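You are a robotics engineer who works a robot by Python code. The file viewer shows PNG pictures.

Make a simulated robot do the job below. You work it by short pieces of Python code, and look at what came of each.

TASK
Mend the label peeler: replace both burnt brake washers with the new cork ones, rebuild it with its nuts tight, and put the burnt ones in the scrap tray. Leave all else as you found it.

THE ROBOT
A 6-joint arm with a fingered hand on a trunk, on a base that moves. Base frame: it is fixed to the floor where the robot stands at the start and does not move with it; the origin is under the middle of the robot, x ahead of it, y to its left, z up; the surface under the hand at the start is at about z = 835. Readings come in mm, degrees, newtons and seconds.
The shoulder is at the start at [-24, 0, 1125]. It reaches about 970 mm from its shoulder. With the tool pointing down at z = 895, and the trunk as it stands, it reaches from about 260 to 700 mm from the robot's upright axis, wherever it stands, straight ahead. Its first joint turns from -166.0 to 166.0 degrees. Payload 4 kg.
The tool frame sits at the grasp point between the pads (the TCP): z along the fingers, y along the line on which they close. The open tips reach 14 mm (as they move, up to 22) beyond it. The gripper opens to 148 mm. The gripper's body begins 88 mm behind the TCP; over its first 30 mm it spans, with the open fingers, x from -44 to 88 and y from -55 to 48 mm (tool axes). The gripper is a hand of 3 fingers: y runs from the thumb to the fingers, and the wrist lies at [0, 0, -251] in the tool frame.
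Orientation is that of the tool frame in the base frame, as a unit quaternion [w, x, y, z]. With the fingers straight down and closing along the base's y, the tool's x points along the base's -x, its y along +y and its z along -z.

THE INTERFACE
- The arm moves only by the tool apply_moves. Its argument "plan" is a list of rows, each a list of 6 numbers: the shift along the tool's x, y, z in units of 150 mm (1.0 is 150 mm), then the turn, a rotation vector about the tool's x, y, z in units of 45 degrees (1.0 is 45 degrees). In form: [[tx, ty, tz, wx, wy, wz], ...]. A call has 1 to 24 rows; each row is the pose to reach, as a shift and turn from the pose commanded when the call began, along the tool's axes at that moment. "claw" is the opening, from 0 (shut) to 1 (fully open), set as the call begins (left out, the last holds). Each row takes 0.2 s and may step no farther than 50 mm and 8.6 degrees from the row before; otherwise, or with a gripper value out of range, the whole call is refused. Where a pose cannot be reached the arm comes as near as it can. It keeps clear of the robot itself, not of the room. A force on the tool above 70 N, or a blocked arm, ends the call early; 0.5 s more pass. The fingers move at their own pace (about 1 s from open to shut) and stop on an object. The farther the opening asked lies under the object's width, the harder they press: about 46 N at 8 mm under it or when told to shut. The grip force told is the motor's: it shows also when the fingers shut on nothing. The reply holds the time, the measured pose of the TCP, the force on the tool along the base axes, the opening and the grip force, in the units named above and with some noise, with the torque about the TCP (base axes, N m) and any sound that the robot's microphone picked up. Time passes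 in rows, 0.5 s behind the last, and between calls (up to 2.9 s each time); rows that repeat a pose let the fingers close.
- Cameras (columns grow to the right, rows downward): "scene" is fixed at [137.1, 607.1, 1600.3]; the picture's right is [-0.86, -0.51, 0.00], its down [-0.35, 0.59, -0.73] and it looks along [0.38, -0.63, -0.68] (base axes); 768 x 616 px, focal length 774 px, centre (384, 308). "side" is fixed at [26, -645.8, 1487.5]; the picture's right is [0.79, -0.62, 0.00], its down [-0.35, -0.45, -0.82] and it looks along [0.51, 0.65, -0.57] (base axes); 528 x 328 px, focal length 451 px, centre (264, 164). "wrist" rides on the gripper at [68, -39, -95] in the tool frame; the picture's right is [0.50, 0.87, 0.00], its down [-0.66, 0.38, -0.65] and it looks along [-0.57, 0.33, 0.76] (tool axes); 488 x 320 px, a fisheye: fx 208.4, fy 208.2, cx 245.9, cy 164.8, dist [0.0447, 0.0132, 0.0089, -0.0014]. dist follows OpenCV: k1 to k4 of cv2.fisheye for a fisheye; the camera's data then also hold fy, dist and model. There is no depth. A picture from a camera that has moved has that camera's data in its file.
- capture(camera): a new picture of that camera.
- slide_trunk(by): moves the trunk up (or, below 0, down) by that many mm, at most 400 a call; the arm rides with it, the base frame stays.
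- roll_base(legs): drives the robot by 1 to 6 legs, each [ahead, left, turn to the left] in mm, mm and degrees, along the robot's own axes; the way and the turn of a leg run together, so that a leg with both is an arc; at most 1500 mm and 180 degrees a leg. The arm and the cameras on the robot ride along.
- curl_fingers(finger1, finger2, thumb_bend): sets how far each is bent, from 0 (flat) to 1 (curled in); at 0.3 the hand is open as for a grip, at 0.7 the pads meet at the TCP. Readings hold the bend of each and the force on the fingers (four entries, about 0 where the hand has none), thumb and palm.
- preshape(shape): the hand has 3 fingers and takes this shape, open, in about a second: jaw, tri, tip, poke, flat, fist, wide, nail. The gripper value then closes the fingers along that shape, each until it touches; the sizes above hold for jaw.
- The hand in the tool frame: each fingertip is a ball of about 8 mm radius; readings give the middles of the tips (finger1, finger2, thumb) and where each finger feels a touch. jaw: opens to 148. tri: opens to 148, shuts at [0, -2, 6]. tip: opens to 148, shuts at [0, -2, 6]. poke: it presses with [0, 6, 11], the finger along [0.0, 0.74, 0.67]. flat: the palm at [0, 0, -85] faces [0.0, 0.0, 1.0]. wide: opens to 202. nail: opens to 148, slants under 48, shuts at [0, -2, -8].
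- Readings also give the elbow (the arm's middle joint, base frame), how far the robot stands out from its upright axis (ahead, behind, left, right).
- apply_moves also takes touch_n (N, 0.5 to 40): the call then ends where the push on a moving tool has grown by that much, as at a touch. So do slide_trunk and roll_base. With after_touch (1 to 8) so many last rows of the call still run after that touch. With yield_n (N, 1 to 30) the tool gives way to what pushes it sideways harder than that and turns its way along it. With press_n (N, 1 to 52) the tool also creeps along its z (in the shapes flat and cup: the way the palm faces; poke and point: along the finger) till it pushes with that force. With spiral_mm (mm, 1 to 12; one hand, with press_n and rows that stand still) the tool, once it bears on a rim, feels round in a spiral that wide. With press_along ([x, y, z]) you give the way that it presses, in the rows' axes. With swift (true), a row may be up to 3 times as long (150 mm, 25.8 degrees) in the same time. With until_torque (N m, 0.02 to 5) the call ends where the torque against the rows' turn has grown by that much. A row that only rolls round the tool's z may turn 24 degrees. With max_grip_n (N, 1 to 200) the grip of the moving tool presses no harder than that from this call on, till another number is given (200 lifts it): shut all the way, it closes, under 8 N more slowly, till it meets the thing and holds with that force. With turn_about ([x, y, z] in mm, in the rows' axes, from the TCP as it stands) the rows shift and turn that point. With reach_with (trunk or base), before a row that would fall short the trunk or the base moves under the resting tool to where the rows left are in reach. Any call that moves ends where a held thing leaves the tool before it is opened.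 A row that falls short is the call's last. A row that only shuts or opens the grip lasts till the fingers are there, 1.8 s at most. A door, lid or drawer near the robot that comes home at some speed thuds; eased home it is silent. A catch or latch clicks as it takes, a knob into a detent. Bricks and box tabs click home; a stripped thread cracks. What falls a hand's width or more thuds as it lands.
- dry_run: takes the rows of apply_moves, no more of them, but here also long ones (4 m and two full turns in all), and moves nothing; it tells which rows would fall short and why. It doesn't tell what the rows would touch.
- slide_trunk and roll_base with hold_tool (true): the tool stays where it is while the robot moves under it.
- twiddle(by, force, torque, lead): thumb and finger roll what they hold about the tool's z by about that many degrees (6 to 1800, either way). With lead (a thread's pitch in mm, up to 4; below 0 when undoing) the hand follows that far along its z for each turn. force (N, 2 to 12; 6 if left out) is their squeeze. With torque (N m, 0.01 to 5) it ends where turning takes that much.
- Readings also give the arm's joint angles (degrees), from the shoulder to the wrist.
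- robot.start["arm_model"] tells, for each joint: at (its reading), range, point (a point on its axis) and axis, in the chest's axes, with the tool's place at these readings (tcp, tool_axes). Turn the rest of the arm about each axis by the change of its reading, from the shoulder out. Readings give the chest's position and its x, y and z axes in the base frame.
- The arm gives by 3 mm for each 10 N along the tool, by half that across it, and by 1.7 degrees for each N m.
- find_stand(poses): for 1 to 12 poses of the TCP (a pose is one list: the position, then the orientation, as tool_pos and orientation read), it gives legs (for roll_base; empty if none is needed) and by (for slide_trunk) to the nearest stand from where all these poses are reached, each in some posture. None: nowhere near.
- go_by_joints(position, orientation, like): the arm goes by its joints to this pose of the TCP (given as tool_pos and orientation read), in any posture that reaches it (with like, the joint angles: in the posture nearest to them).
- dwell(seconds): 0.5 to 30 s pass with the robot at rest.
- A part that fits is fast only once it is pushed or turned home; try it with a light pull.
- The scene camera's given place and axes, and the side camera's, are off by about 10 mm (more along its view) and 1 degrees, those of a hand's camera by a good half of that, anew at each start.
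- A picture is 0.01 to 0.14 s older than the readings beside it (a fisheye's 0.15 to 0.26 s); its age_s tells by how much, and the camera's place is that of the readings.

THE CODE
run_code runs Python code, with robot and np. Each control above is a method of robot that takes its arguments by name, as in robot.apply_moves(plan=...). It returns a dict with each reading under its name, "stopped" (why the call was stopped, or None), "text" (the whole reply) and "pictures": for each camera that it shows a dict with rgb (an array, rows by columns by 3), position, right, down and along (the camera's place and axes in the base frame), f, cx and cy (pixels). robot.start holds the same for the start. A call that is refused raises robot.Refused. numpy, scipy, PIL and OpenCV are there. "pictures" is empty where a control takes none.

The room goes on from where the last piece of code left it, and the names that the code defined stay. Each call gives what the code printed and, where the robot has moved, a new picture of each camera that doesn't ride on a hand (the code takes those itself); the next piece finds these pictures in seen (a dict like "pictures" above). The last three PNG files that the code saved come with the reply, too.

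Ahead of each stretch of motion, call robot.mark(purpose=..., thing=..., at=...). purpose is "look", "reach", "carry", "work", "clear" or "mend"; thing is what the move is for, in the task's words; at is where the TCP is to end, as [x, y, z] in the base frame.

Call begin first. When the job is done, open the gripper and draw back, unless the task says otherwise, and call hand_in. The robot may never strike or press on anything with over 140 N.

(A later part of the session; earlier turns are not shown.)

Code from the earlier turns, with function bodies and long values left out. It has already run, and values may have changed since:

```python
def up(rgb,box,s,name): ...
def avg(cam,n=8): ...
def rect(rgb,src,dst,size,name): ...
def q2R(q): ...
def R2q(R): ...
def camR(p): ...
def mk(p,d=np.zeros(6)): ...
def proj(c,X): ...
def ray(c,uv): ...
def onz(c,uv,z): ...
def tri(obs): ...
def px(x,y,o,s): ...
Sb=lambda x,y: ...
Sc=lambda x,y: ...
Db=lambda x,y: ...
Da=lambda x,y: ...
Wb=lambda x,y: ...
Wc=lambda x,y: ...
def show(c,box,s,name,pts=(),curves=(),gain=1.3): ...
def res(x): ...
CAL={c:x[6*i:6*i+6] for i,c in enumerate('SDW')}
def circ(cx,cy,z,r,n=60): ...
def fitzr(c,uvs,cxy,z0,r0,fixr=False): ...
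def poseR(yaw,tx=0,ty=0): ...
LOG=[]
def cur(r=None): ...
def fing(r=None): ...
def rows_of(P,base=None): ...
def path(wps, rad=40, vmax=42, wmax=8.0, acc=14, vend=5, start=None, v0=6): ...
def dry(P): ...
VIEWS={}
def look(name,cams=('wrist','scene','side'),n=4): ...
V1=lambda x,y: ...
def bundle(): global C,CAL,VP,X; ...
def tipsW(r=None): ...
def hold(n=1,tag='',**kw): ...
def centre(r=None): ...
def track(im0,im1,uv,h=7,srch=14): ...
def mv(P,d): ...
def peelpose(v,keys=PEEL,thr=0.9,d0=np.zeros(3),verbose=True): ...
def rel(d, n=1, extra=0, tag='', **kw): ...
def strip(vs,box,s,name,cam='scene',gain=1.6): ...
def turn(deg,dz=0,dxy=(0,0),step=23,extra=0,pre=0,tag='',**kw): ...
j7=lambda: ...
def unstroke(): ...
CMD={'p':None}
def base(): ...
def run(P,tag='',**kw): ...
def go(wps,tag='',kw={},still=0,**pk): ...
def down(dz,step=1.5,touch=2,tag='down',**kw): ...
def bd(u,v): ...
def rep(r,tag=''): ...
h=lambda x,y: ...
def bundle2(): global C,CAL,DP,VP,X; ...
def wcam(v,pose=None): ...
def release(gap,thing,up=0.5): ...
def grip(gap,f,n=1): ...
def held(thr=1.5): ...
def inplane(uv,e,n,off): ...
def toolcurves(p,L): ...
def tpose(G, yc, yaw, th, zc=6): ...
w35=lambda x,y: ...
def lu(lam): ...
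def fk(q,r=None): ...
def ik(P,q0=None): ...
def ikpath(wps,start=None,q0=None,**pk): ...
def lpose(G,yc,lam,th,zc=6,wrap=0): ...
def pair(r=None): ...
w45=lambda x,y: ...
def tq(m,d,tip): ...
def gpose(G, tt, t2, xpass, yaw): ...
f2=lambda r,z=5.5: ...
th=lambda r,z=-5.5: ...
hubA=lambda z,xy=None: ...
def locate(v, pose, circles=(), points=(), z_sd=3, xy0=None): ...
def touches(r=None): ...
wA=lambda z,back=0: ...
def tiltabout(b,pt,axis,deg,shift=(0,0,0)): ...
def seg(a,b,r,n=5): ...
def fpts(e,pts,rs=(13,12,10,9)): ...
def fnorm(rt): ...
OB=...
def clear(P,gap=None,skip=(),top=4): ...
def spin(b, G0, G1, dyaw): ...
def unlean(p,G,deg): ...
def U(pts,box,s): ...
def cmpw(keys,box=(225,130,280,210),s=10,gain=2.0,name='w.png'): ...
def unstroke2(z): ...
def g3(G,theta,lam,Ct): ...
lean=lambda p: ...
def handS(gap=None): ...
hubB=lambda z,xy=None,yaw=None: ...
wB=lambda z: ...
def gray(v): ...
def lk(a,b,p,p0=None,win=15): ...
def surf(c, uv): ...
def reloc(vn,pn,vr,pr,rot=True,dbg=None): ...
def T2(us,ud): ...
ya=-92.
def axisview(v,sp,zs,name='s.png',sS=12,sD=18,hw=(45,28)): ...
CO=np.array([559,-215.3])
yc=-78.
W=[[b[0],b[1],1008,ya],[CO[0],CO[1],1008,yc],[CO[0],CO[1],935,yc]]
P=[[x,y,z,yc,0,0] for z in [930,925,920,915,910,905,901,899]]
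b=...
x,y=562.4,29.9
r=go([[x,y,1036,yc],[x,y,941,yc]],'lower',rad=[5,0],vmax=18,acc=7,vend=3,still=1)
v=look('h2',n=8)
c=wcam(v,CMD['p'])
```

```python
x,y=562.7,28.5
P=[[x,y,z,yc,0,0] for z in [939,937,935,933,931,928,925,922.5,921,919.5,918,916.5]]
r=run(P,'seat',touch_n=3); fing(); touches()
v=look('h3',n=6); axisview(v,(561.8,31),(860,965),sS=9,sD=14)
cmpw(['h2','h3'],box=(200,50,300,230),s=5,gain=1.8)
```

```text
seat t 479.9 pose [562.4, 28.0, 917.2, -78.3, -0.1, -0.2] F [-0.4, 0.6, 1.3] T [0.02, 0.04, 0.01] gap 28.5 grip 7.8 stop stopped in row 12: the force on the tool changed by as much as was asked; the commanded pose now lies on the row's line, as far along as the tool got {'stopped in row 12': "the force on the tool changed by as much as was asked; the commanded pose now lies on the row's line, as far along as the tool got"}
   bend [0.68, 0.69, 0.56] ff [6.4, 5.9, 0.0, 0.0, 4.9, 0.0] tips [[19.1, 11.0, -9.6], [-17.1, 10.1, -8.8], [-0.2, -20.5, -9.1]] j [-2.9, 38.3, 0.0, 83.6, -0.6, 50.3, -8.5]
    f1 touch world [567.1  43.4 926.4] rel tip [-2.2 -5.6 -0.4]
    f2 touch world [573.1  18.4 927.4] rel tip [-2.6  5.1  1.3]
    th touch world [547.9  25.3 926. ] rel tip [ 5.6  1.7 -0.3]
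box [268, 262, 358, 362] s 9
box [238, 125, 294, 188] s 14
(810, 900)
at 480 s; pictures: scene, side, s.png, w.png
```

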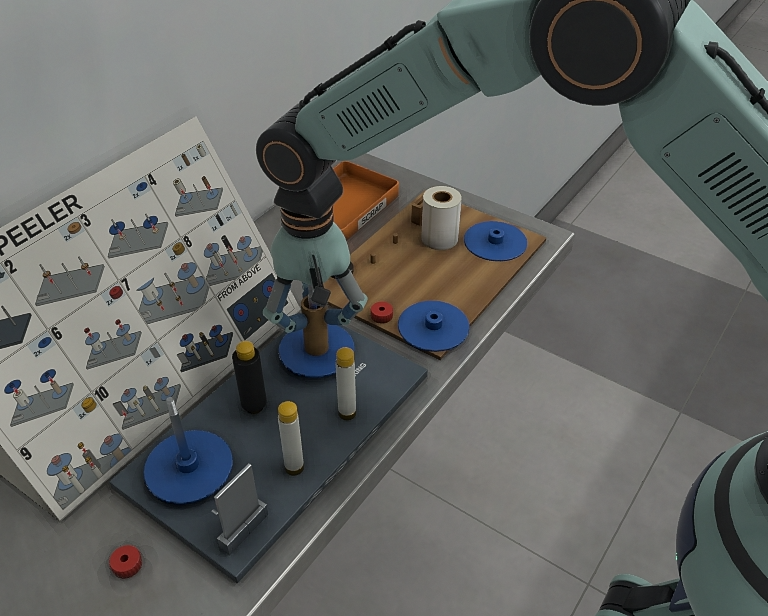

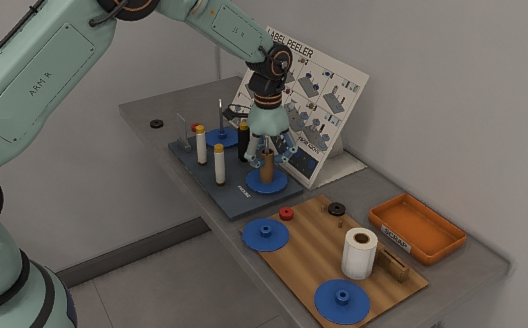

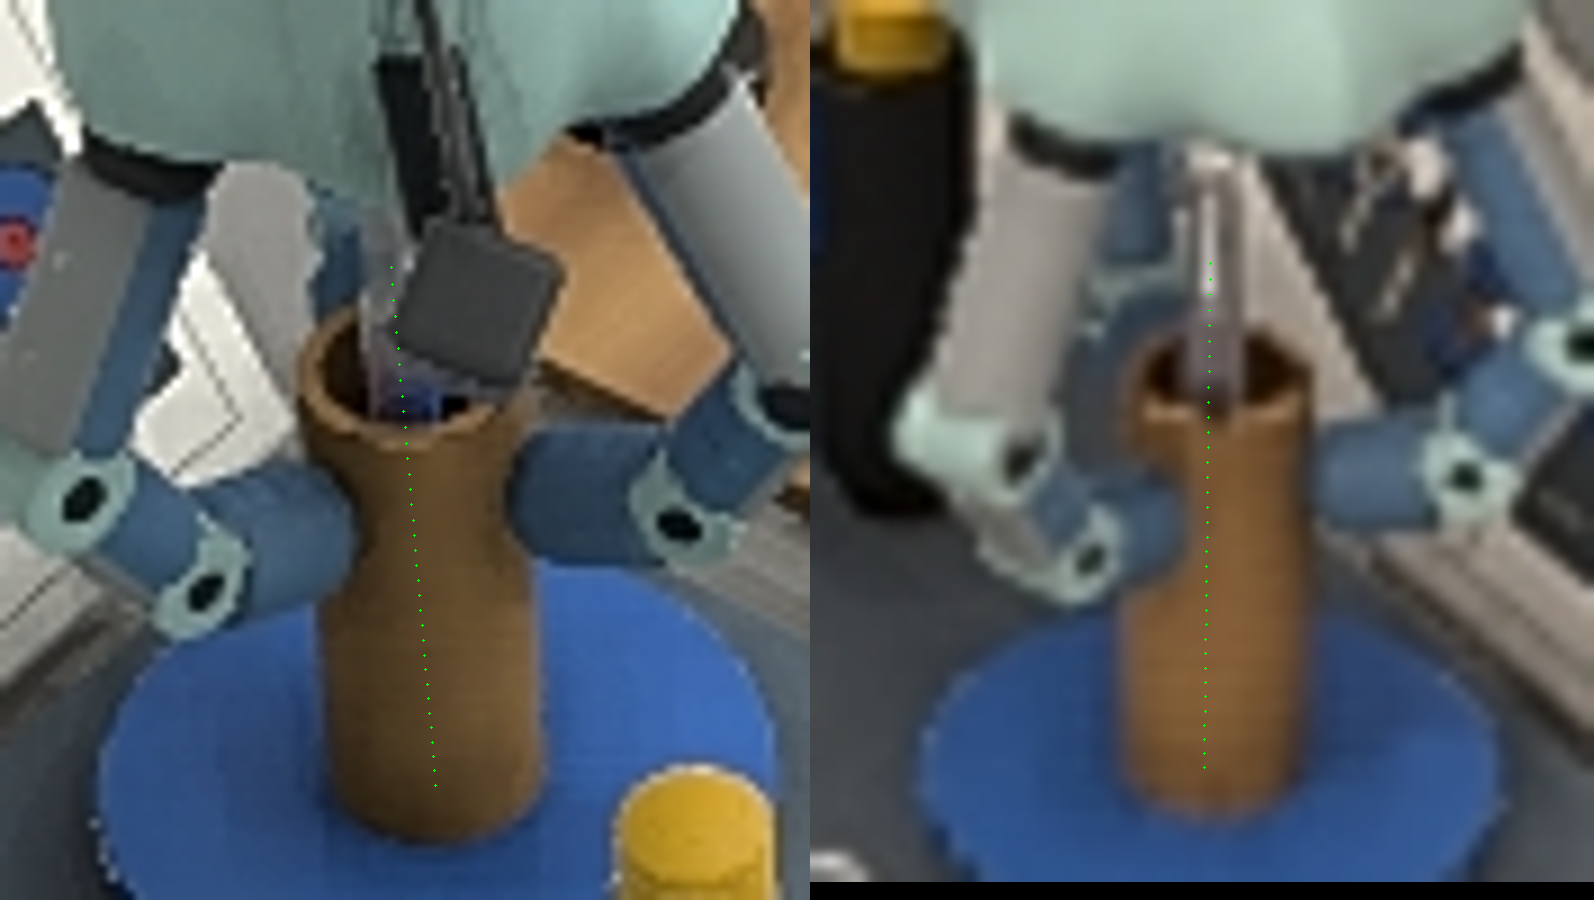

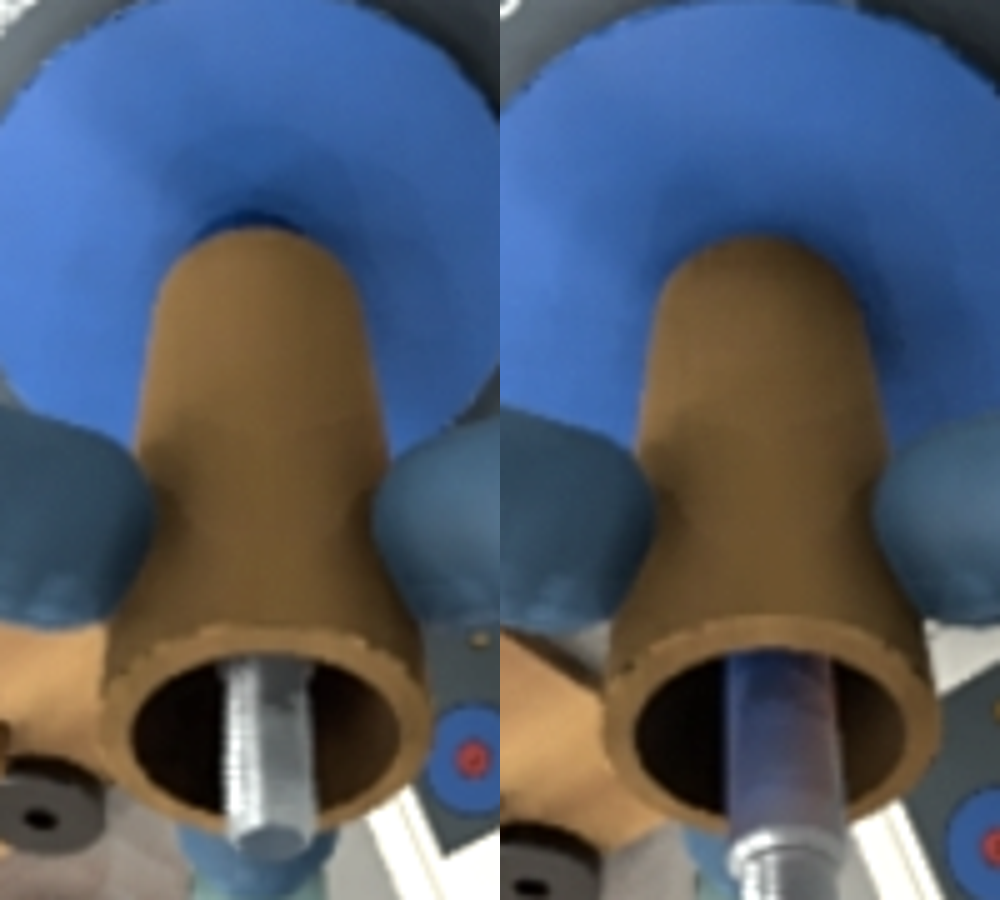

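```python
S=mk(VIEWS['h3']['scene'],CAL['S'])
e=onz(S,np.array([[427.,372],[307,311]]),850); print(e.round(0))
for i,t in enumerate(np.linspace(0,1,12)):
    p=e[0]*(1-t)+e[1]*t; OB['plr%d'%i]=(p[0],p[1]+12,12,850)
OB.pop('core'); OB['coreA']=(561.8,31,16,942)
FA1=np.array([454.7,-101.4])
print(clear([np.r_[FA1,845,yc,0,0]],gap='26',skip=('FA1','FA1h')))
CMD['p']=np.array([562.7,28.5,917.5,yc,0,0])
release(42,'card core of the backing reel')
b=base()
W=[[b[0]-0.3,b[1]+1,1008,yc],[FA1[0],FA1[1],1008,yc],[FA1[0],FA1[1],872,yc]]
P=path(W,start=b,rad=[18,80,0]); print(clear(P[3:],gap='30',skip=('FA1','FA1h')))
robot.mark(purpose='reach',thing='upper flange of the backing reel',at=[FA1[0],FA1[1],846])
P=np.array(list(P)+[P[-1]]); n0=3
r=run(P,'to FA1'); fing()
v=look('h4'); c=wcam(v,CMD['p'])
show(c,(170,50,330,200),7,'w.png',curves=[circ(FA1[0],FA1[1],859.5,12),circ(FA1[0],FA1[1],859.5,5.5,20),circ(FA1[0],FA1[1],845.5,50,120)],gain=1.5)
```

```text
[[420. -14. 850.]
 [621. -33. 850.]]
[('plr3', (27.3, 8)), ('plr4', (30.3, 7)), ('plr2', (30.5, 8)), ('plr5', (38.7, 7))]
open t 480.9 pose [562.4, 28.1, 917.4, -78.3, -0.1, -0.2] F [0.2, 0.2, -0.2] T [0.01, -0.01, 0.0] gap 39.7 grip 0.0 stop None 
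[('spA', (29.4, 14)), ('plr3', (39.0, 9)), ('plr2', (41.5, 9)), ('plr4', (41.6, 9))]
to FA1 t 483.7 pose [453.5, -101.2, 868.7, -78.3, -0.1, -0.3] F [-0.2, -0.1, -0.9] T [-0.02, -0.03, 0.04] gap 40.2 grip 0.1 stop None 
   bend [0.63, 0.63, 0.51] ff [0.0, 0.0, 0.0, 0.1, 0.1, 0.1] tips [[25.3, 14.7, -8.4], [-24.7, 15.5, -7.5], [-0.5, -29.6, -7.4]] j [12.1, 32.1, 0.0, 107.5, 2.8, 32.8, -26.0]
at 484 s; pictures: scene, side, w.png
```

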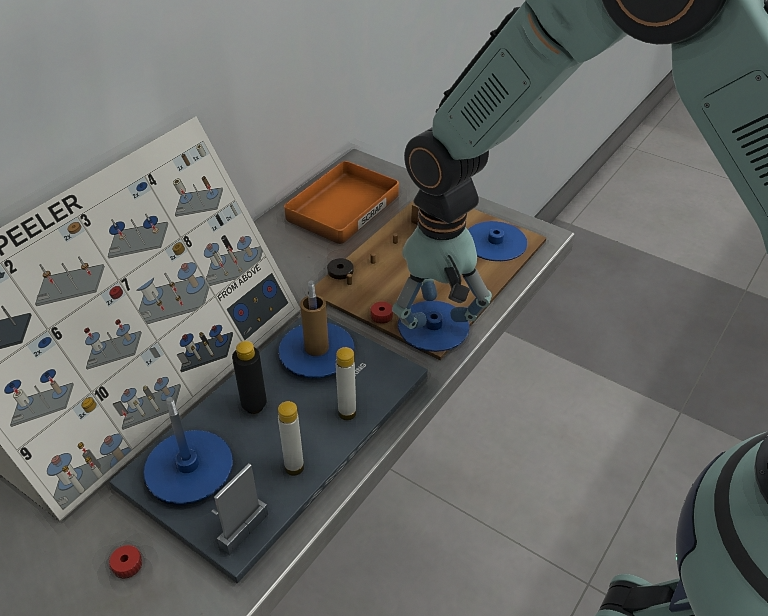

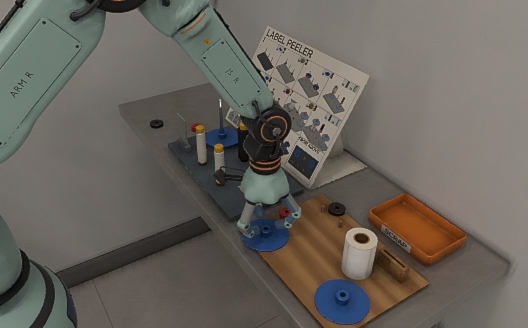

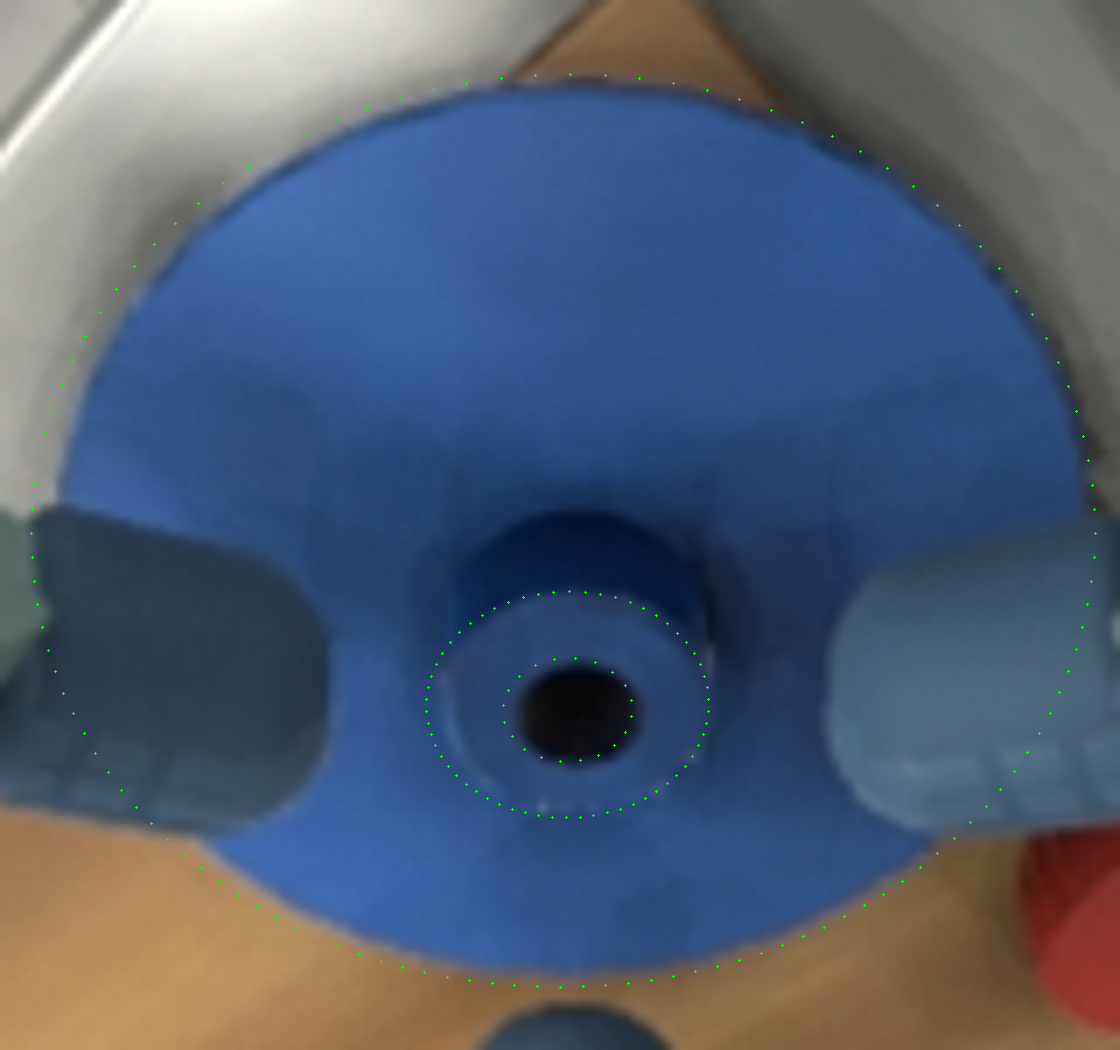

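```python
x,y=FA1[0]+1.0,FA1[1]+0.1
P=[[x,y,z,yc,0,0] for z in [867,862,857,853,850.5,849,847.5,846,844.5,843,841.5,840]]
r=run(P,'down',touch_n=2.5,claw=34/148); touches()
if r['stopped'] and r['tool_pos'][2]<850:
    r=grip(9,9); touches()
    if held(2.5):
        robot.mark(purpose='carry',thing='upper flange of the backing reel',at=[562,31,946])
        b=base()
        r=go([[b[0],b[1],1005,yc],[562,31.3,1005,yc],[562,31.3,992,yc]],'carry',rad=[45,10,0],vmax=32,acc=9,still=1); fing(); touches(); print(centre())
        v=look('h5',n=8); cmpw(['e8','h5'],box=(170,60,330,230),s=4,gain=1.6); axisview(v,(561.8,31),(860,1010),sS=9,sD=14)
```

```text
down t 486.5 pose [455.5, -100.3, 845.9, -78.3, -0.1, -0.3] F [-0.4, 0.9, 0.0] T [0.01, -0.01, -0.02] gap 33.7 grip 0.1 stop stopped in row 11: the force on the tool changed by as much as was asked; the commanded pose now lies on the row's line, as far along as the tool got {'stopped in row 11': "the force on the tool changed by as much as was asked; the commanded pose now lies on the row's line, as far along as the tool got"}
    f1 touch world [459.8 -79.6 846. ] rel tip [-2.8 -3.2 -8.2]
grip t 487.2 pose [455.4, -100.3, 845.5, -78.3, -0.1, -0.2] F [-1.5, 0.3, 0.5] T [0.02, -0.02, 0.0] gap 22.9 grip 8.8 stop None {'mean force': [-0.03, -0.19, 1.4]}
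   bend [0.71, 0.7, 0.58] ff [2.2, 3.6, 0.1, 0.1, 2.9, 0.0] tips [[15.2, 8.7, -9.6], [-16.2, 8.7, -9.2], [-0.2, -17.2, -8.6]] j [11.9, 35.2, 0.0, 106.9, 3.0, 30.1, -26.1]
   centre [ 455.97 -100.66  854.63   17.71]
    f1 touch world [458.7 -89.1 854.9] rel tip [-2.1 -5.4 -0.2]
    f2 touch world [ 463.  -110.4  853.2] rel tip [-4.2  3.9 -1.5]
    th touch world [ 443.2 -102.5  853.3] rel tip [ 4.6  1.5 -0.8]
at 487 s; pictures: scene, side
```

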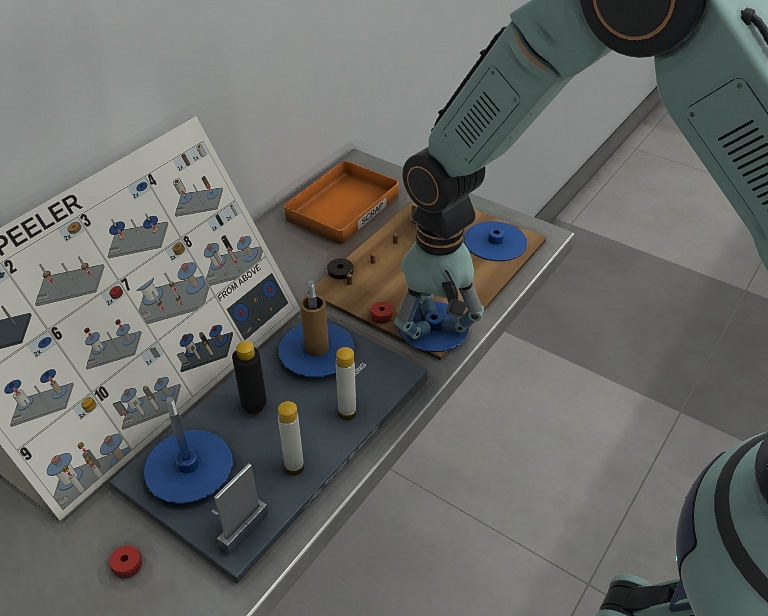

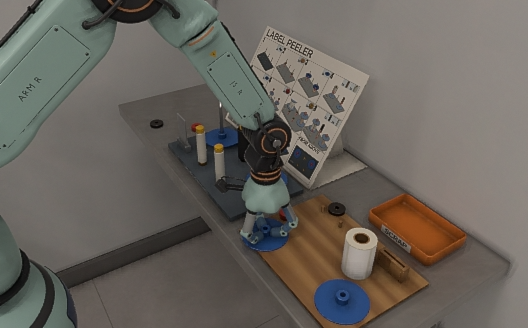

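```python
robot.mark(purpose='carry',thing='upper flange of the backing reel',at=[562,31,946])
b=base()
r=go([[b[0],b[1],1005,yc],[562,31.3,1005,yc],[562,31.3,992,yc]],'carry',rad=[45,10,0],vmax=32,acc=8,v0=3,still=1); fing(); touches(); print(centre())
v=look('h5',n=8); cmpw(['e8','h5'],box=(170,60,330,230),s=4,gain=1.6); axisview(v,(561.8,31),(860,1010),sS=9,sD=14)
```

```text
carry n=16 t 490.8 pose [562.3, 28.7, 991.8, -77.8, -0.1, 0.1] F [-0.5, 0.9, 0.3] T [-0.02, -0.01, -0.02] gap 20.9 grip 6.3 stop None 
   bend [0.71, 0.7, 0.58] ff [2.9, 3.8, 0.1, 0.0, 4.5, 0.0] tips [[15.2, 7.3, -8.5], [-15.2, 8.5, -9.2], [-0.2, -17.2, -8.6]] j [-2.9, 32.7, 0.0, 80.3, -0.4, 59.5, -9.1]
    f1 touch world [ 564.1   40.2 1000.4] rel tip [-2.1 -5.   0.1]
    f2 touch world [ 569.6   19.1 1000.3] rel tip [-4.2  3.5 -0.7]
    th touch world [ 550.3   27.5 1001.5] rel tip [4.8 2.6 1.1]
[ 562.34   28.4  1000.57   17.16]
box [267, 234, 357, 362] s 9
box [238, 108, 294, 188] s 14
(810, 1152)
at 491 s; pictures: scene, side, w.png, s.png
```

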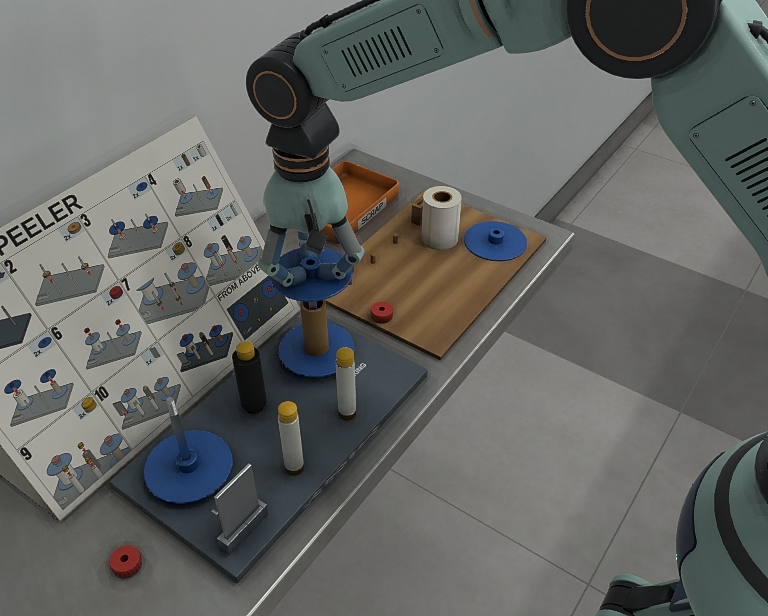

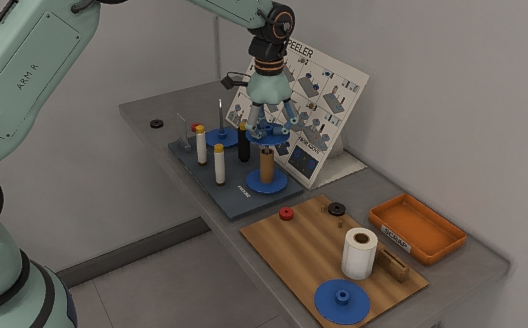

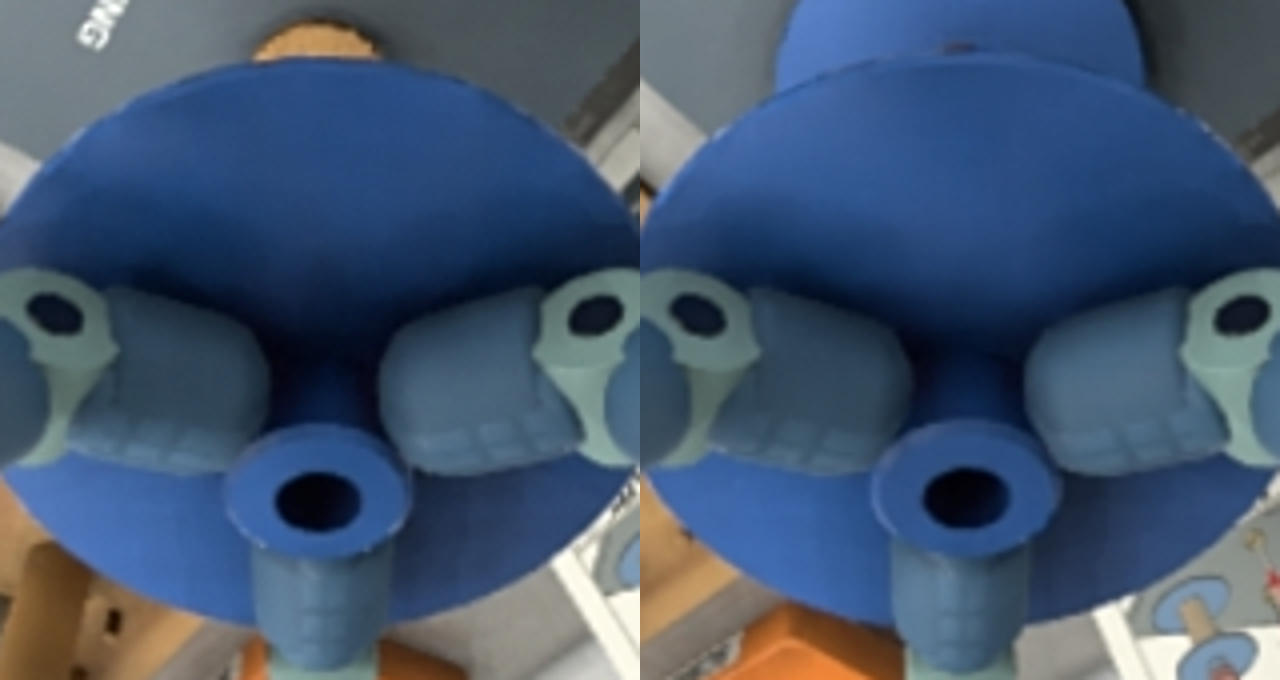

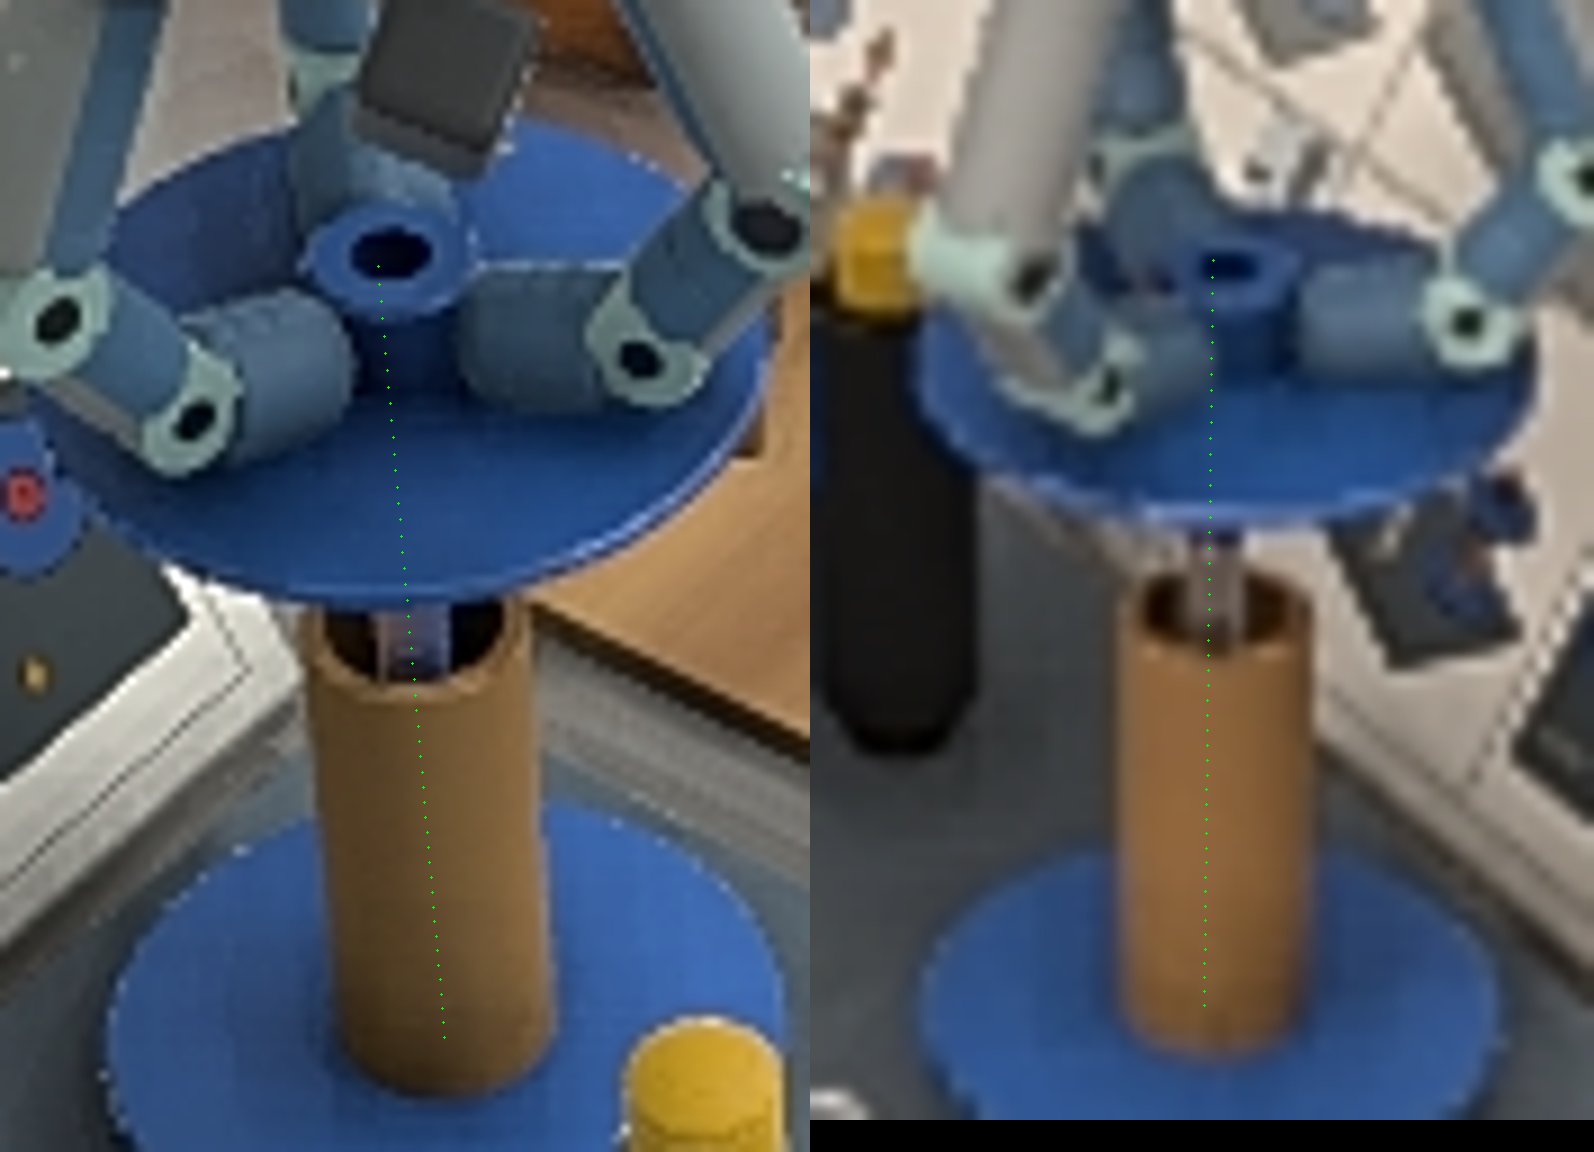

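```python
x,y=561.1,33.3
P=[[561.3,32.8,990,yc,0,0]]+[[x,y,z,yc,0,0] for z in [987,984,981,977,973,969,965,962,959,956,953,950,948,946.5,945,943.5,942,940.5]]
r=run(P,'thread',touch_n=3.5); fing(); touches()
v=look('h6',n=6); cmpw(['h5','h6'],box=(200,120,310,260),s=6,gain=1.8); axisview(v,(561.8,31),(860,1000),sS=7,sD=11)
```

```text
thread t 493.8 pose [560.3, 33.3, 958.6, -77.8, -0.1, 0.1] F [0.1, -0.1, 0.2] T [-0.01, 0.0, 0.03] gap 20.9 grip 8.9 stop stopped in row 13: the force on the tool changed by as much as was asked; the commanded pose now lies on the row's line, as far along as the tool got {'stopped in row 13': "the force on the tool changed by as much as was asked; the commanded pose now lies on the row's line, as far along as the tool got"}
   bend [0.71, 0.71, 0.58] ff [4.2, 6.0, 0.0, 0.1, 6.4, 0.1] tips [[15.2, 7.3, -8.5], [-15.2, 8.5, -9.2], [0.0, -17.2, -8.2]] j [-3.3, 35.0, 0.0, 82.2, -0.5, 55.3, -8.7]
    f1 touch world [562.2  44.  967.2] rel tip [-2.  -5.8  0.1]
    f2 touch world [568.7  23.9 965.8] rel tip [-3.1  3.6 -2. ]
    th touch world [548.7  31.8 966.8] rel tip [ 5.2  2.1 -0. ]
box [267, 241, 357, 362] s 7
box [238, 112, 294, 188] s 11
(630, 847)
at 494 s; pictures: scene, side, w.png, s.png
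```

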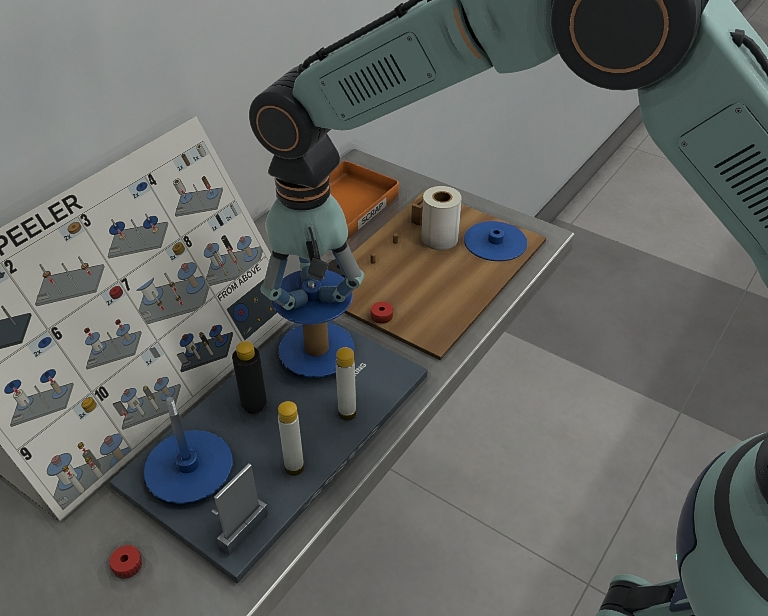

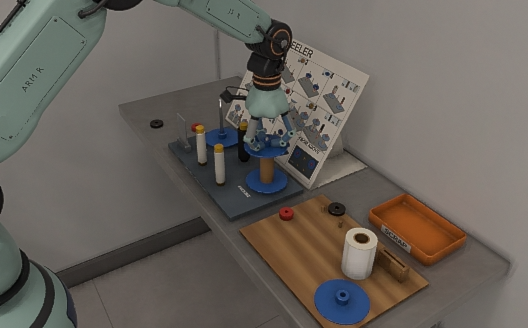

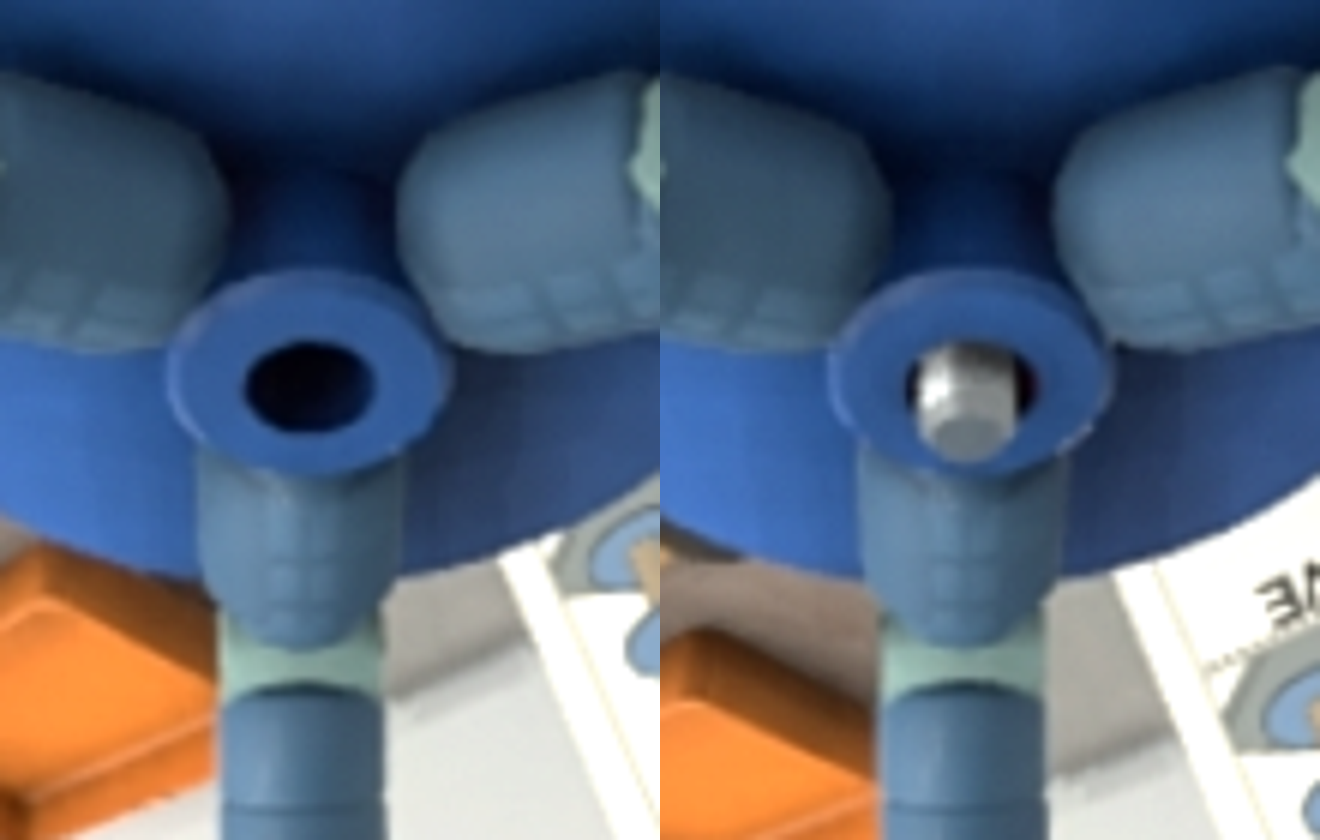

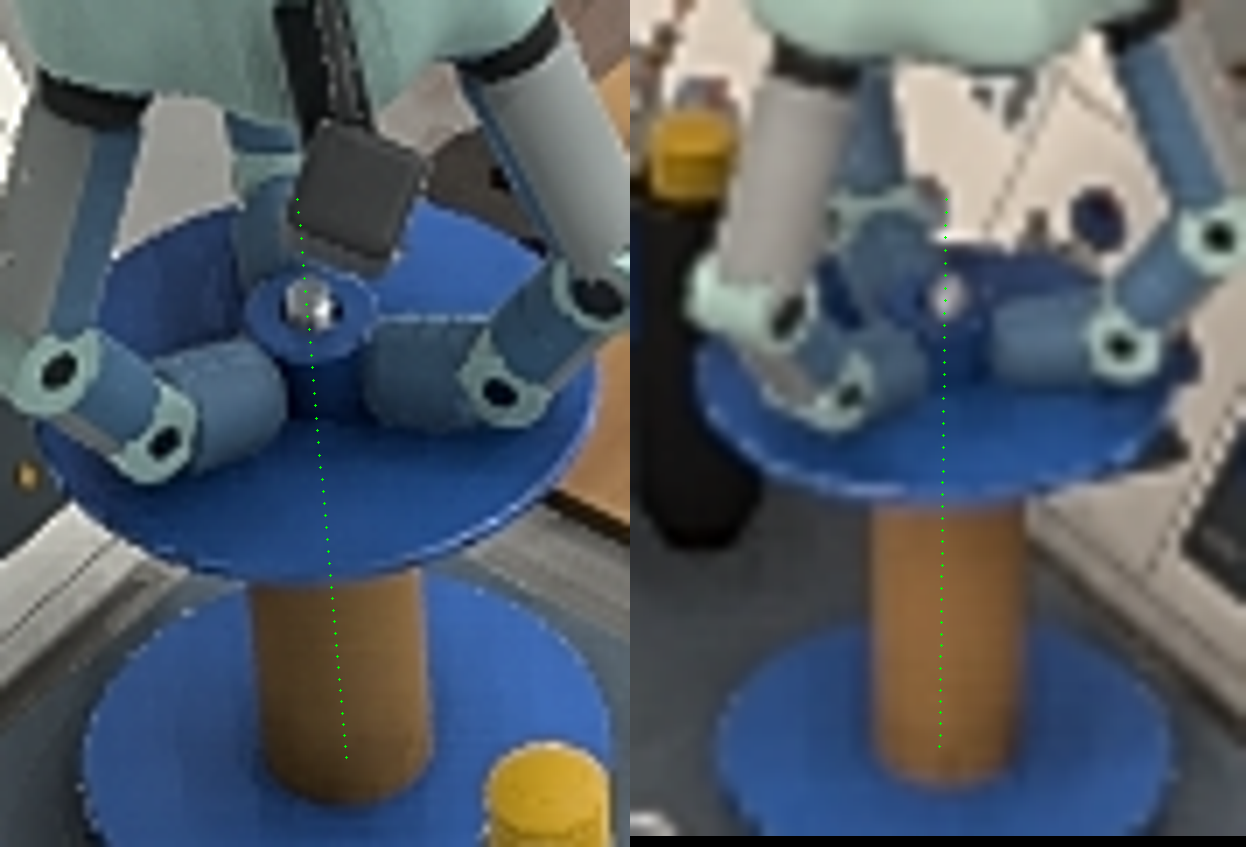

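```python
CMD['p']=np.array([561.1,33.3,958,yc,0,0])
x,y=561.3,32.5
P=[[x,y,z,yc,0,0] for z in [957.5,955.5,953,950,948,946.5,945,943.5,942,940.5]]
r=run(P,'thread',touch_n=4); fing(); touches()
v=look('h7',n=6); cmpw(['h6','h7'],box=(200,120,310,260),s=6,gain=1.8)
```

```text
thread t 496.3 pose [561.8, 30.8, 944.6, -77.8, -0.1, 0.1] F [-0.6, -1.3, 1.0] T [-0.02, -0.02, -0.01] gap 20.9 grip 9.3 stop stopped in row 10: the force on the tool changed by as much as was asked; the commanded pose now lies on the row's line, as far along as the tool got {'stopped in row 10': "the force on the tool changed by as much as was asked; the commanded pose now lies on the row's line, as far along as the tool got"}
   bend [0.71, 0.71, 0.58] ff [5.2, 7.3, 0.0, 0.0, 7.1, 0.0] tips [[15.2, 7.3, -8.5], [-15.1, 8.1, -8.6], [0.0, -17.2, -8.2]] j [-3.1, 36.2, 0.0, 82.6, -0.5, 53.7, -8.8]
    f1 touch world [563.4  42.7 954. ] rel tip [-2.3 -4.5  0.9]
    f2 touch world [570.6  21.2 952.8] rel tip [-2.3  3.4 -0.4]
    th touch world [550.3  29.1 952.8] rel tip [ 5.3  2.  -0. ]
at 496 s; pictures: scene, side, w.png
```

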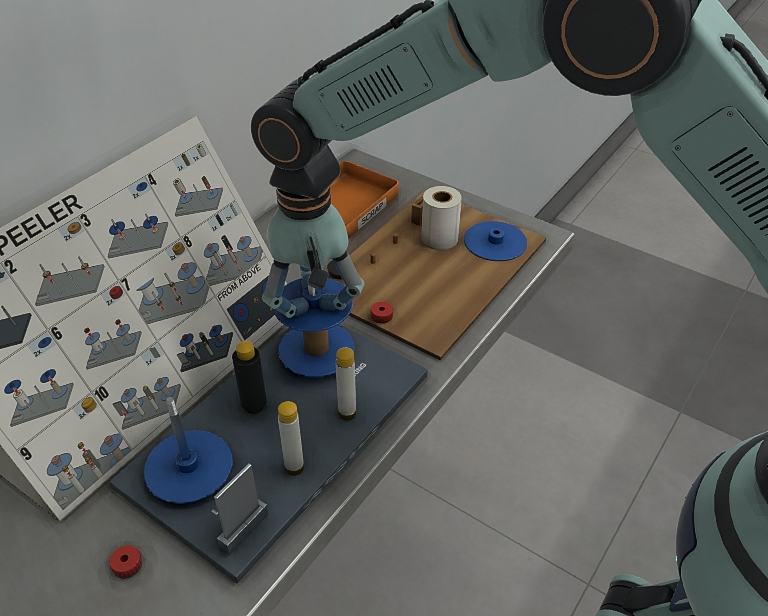

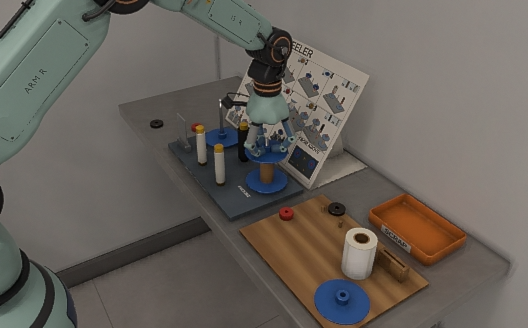

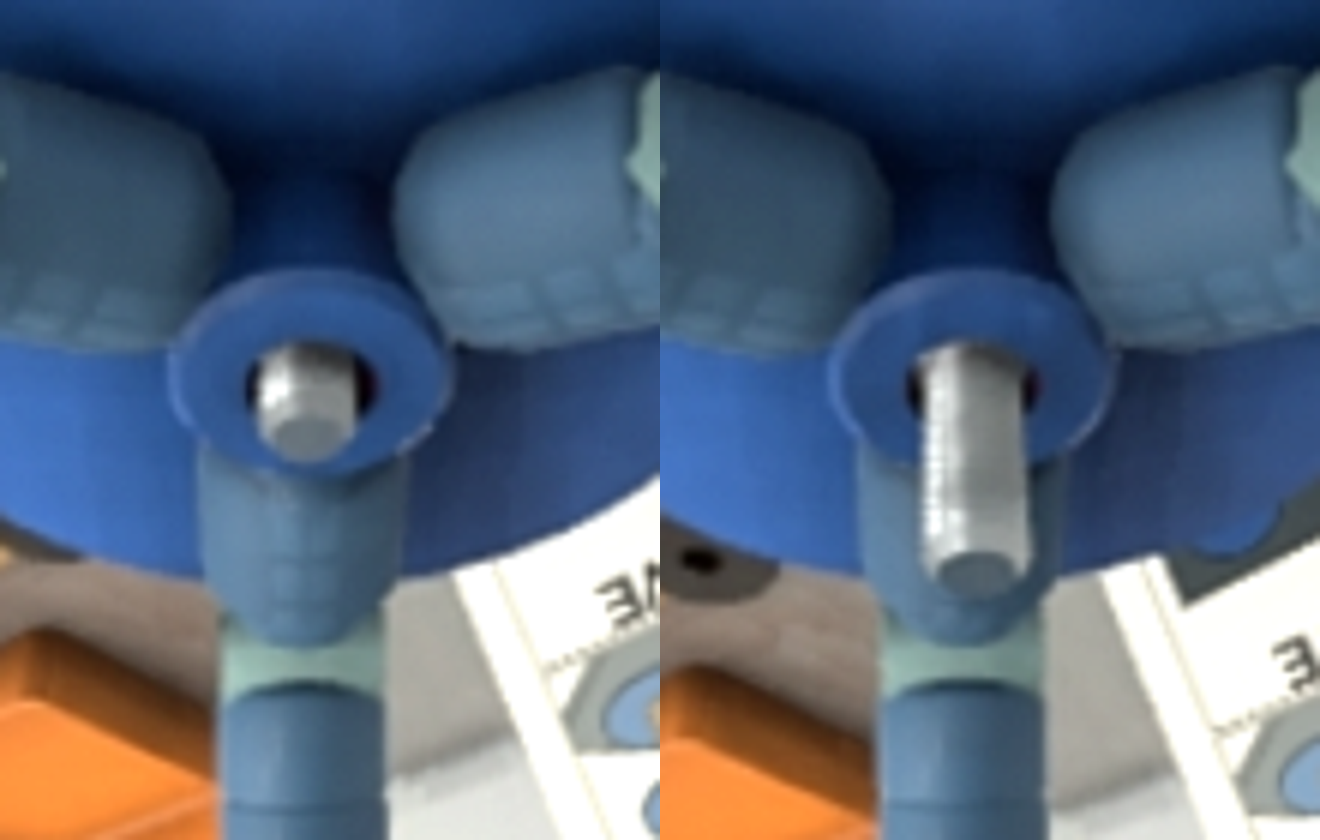

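```python
for i,r_ in enumerate(LOG):
    ex={k:v for k,v in r_.items() if k not in robot.start and k not in('touch','mean force') and not k.startswith('stopped in row') and not k.startswith('joints allow')}
    p=cur(r_)
    if (955<p[2]<990 and (np.hypot(p[0]-561.5,p[1]-31)<10 and r_['clock']<130 or np.hypot(p[0]-585,p[1]-260)<6 and r_['clock']<400)):
        print(i,r_['clock'],p[:4].round(1).tolist(),'j7',r_['joint angles'][6],'F',r_['contact_force'],'T',r_['torque'][2],'gap',r_['finger_gap'],'grip',r_['finger_force'],str(r_['stopped'])[:110],str(ex)[:300] if ex else '')
```

```text
2 9.2 [562.8, 38.1, 971.8, -244.8] j7 159.1 F [0.1, 0.3, 0.3] T 0.03 gap 63.1 grip 0.1 None 
7 16.4 [559.1, 31.0, 968.4, -245.0] j7 158.3 F [-0.4, 0.3, 0.0] T -0.01 gap 85.6 grip 0.1 None 
8 18.5 [561.3, 30.9, 969.9, -244.9] j7 157.9 F [-0.4, -0.9, 0.3] T 0.01 gap 27.2 grip 1.7 None 
9 19.4 [560.7, 30.2, 968.9, -245.0] j7 158.2 F [-0.1, 1.2, 1.4] T 0.03 gap 24.2 grip 6.4 None 
10 20.7 [558.9, 30.9, 970.7, -237.0] j7 150.4 F [-1.8, 2.0, 0.2] T 0.01 gap 24.1 grip 7.9 None 
11 22.7 [562.3, 30.3, 969.5, -177.1] j7 90.6 F [1.9, -3.2, 10.5] T -0.12 gap 23.1 grip 5.9 None 
12 23.2 [562.3, 30.2, 967.9, -177.1] j7 90.6 F [0.8, -2.1, 8.6] T -0.06 gap 23.3 grip 5.8 None 
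13 23.8 [562.1, 30.2, 969.1, -177.1] j7 90.6 F [0.3, 0.1, 2.6] T -0.04 gap 22.8 grip 4.1 None 
14 24.4 [562.3, 30.1, 969.1, -177.1] j7 90.6 F [1.8, -1.2, 7.2] T -0.03 gap 23.8 grip 5.2 None 
15 25.1 [561.4, 30.3, 970.0, -177.1] j7 90.6 F [-0.7, 1.0, 2.9] T -0.04 gap 22.4 grip 9.4 None 
16 27.0 [563.5, 30.6, 970.4, -157.2] j7 70.4 F [-0.6, -0.5, 3.9] T 0.01 gap 21.1 grip 8.9 None 
17 30.3 [562.5, 31.1, 969.2, 77.9] j7 -164.7 F [-4.4, 0.2, 0.6] T -0.07 gap 20.4 grip 8.5 None 
18 70.4 [563.6, 31.3, 972.5, -102.8] j7 16.3 F [-0.2, -0.1, -0.8] T 0.0 gap 28.8 grip 0.1 None {'fingers rolled': -360.0, 'strokes': 4}
19 72.4 [561.3, 31.1, 971.5, -252.4] j7 165.7 F [0.6, -0.5, -0.3] T -0.02 gap 30.5 grip 0.0 None 
20 73.9 [561.2, 31.3, 971.3, -252.3] j7 165.7 F [1.1, 0.2, -1.8] T -0.01 gap 25.9 grip 11.8 None 
21 77.6 [560.9, 31.1, 971.9, 79.9] j7 -166.4 F [0.1, 0.2, -2.4] T -0.04 gap 26.1 grip 12.0 None 
22 81.9 [561.2, 30.9, 973.9, -252.8] j7 166.5 F [0.9, -0.4, 0.1] T 0.03 gap 33.2 grip 0.1 None 
23 82.7 [561.0, 30.4, 973.5, -252.8] j7 166.5 F [0.2, 0.5, -0.1] T 0.0 gap 27.2 grip 6.9 None 
24 86.4 [562.5, 31.2, 974.9, 79.4] j7 -165.7 F [-0.8, 0.5, -0.8] T -0.02 gap 26.7 grip 7.0 None 
25 91.5 [561.6, 31.1, 976.0, -252.3] j7 166.2 F [0.3, 0.0, -0.5] T -0.01 gap 34.5 grip 0.0 None 
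26 92.6 [561.6, 30.8, 975.7, -252.3] j7 166.2 F [0.1, -1.5, 0.0] T 0.0 gap 26.0 grip 7.0 None 
27 96.3 [562.3, 32.0, 983.9, 79.9] j7 -166.2 F [0.2, 0.0, -0.7] T 0.0 gap 25.2 grip 7.0 None 
31 105.2 [561.0, 30.3, 986.5, -14.9] j7 -71.6 F [-0.6, -0.3, -0.2] T 0.0 gap 43.1 grip 0.0 None 
32 107.9 [559.7, 32.4, 960.4, -14.9] j7 -71.5 F [0.2, 0.2, 0.8] T -0.01 gap 31.0 grip 0.0 stopped in row 10: the force on the tool changed by as much as was asked; the commanded pose now lies on the r 
33 109.4 [559.7, 31.0, 960.9, -14.9] j7 -71.4 F [-0.5, 0.0, 0.2] T 0.01 gap 16.4 grip 4.8 None 
102 217.3 [585.7, 260.1, 957.1, -232.1] j7 166.8 F [0.2, -2.9, 5.7] T 0.02 gap 25.2 grip 10.3 None 
103 218.0 [584.5, 260.0, 957.5, -232.0] j7 166.6 F [-0.4, -0.5, 6.0] T 0.05 gap 22.9 grip 9.9 None 
104 221.7 [584.7, 259.0, 960.4, 100.3] j7 -165.4 F [0.3, -1.1, -3.0] T -0.05 gap 21.4 grip 1.8 None 
105 226.3 [584.9, 259.4, 959.1, -231.7] j7 166.4 F [0.2, -0.5, -0.2] T 0.02 gap 35.2 grip 0.1 None 
106 227.0 [584.3, 258.5, 958.8, -231.3] j7 166.2 F [-0.5, -0.1, 0.3] T -0.04 gap 29.3 grip 10.1 None 
107 230.7 [585.1, 260.2, 960.8, 100.6] j7 -165.8 F [0.3, 0.2, -1.8] T -0.02 gap 27.7 grip 9.9 None 
108 235.1 [584.7, 260.1, 960.8, -231.3] j7 166.3 F [0.3, -0.8, -0.5] T 0.01 gap 34.6 grip 0.2 None 
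109 236.0 [584.9, 259.4, 961.1, -231.2] j7 166.1 F [0.1, -2.3, -0.8] T -0.03 gap 26.0 grip 7.4 None 
110 239.7 [585.0, 259.6, 962.0, 101.0] j7 -165.8 F [-1.9, -1.7, -1.6] T -0.01 gap 25.1 grip 9.9 None 
111 244.1 [585.1, 259.3, 962.0, -230.9] j7 165.9 F [1.1, 0.2, 0.3] T -0.01 gap 36.0 grip 0.0 None 
112 245.2 [585.2, 258.8, 961.7, -230.7] j7 165.6 F [0.3, -0.1, 0.1] T -0.02 gap 27.0 grip 7.4 None 
113 248.9 [584.1, 261.1, 963.5, 101.0] j7 -166.0 F [-1.6, -1.1, -1.0] T -0.04 gap 26.2 grip 7.1 None 
114 253.4 [583.1, 261.0, 959.7, -230.8] j7 166.2 F [0.4, 0.5, 0.4] T 0.03 gap 35.9 grip 0.1 None 
115 254.3 [584.0, 260.7, 961.7, -230.8] j7 166.0 F [0.2, -0.1, 0.7] T 0.03 gap 26.8 grip 6.9 None 
116 256.6 [585.5, 259.6, 962.5, -59.7] j7 -5.4 F [5.0, -2.3, -0.5] T -0.02 gap 25.1 grip 9.0 None 
117 258.7 [583.5, 261.7, 966.4, 101.1] j7 -166.1 F [1.0, 0.6, 1.5] T -0.03 gap 25.6 grip 6.6 None 
118 260.0 [582.7, 259.7, 987.5, 101.0] j7 -166.1 F [0.4, 1.0, -0.9] T -0.02 gap 25.6 grip 6.7 None 
123 269.3 [585.4, 260.1, 986.9, -60.4] j7 -5.0 F [0.6, -0.3, -0.1] T 0.02 gap 33.5 grip 0.1 None 
127 275.2 [584.4, 261.3, 986.3, -60.4] j7 -5.0 F [0.5, -1.0, 0.4] T 0.01 gap 20.2 grip 9.3 None 
135 293.0 [585.6, 260.3, 979.3, -119.5] j7 54.1 F [0.2, 0.2, -1.8] T 0.03 gap 56.9 grip 11.2 None
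at 496 s; pictures: none, as the robot has not moved
```

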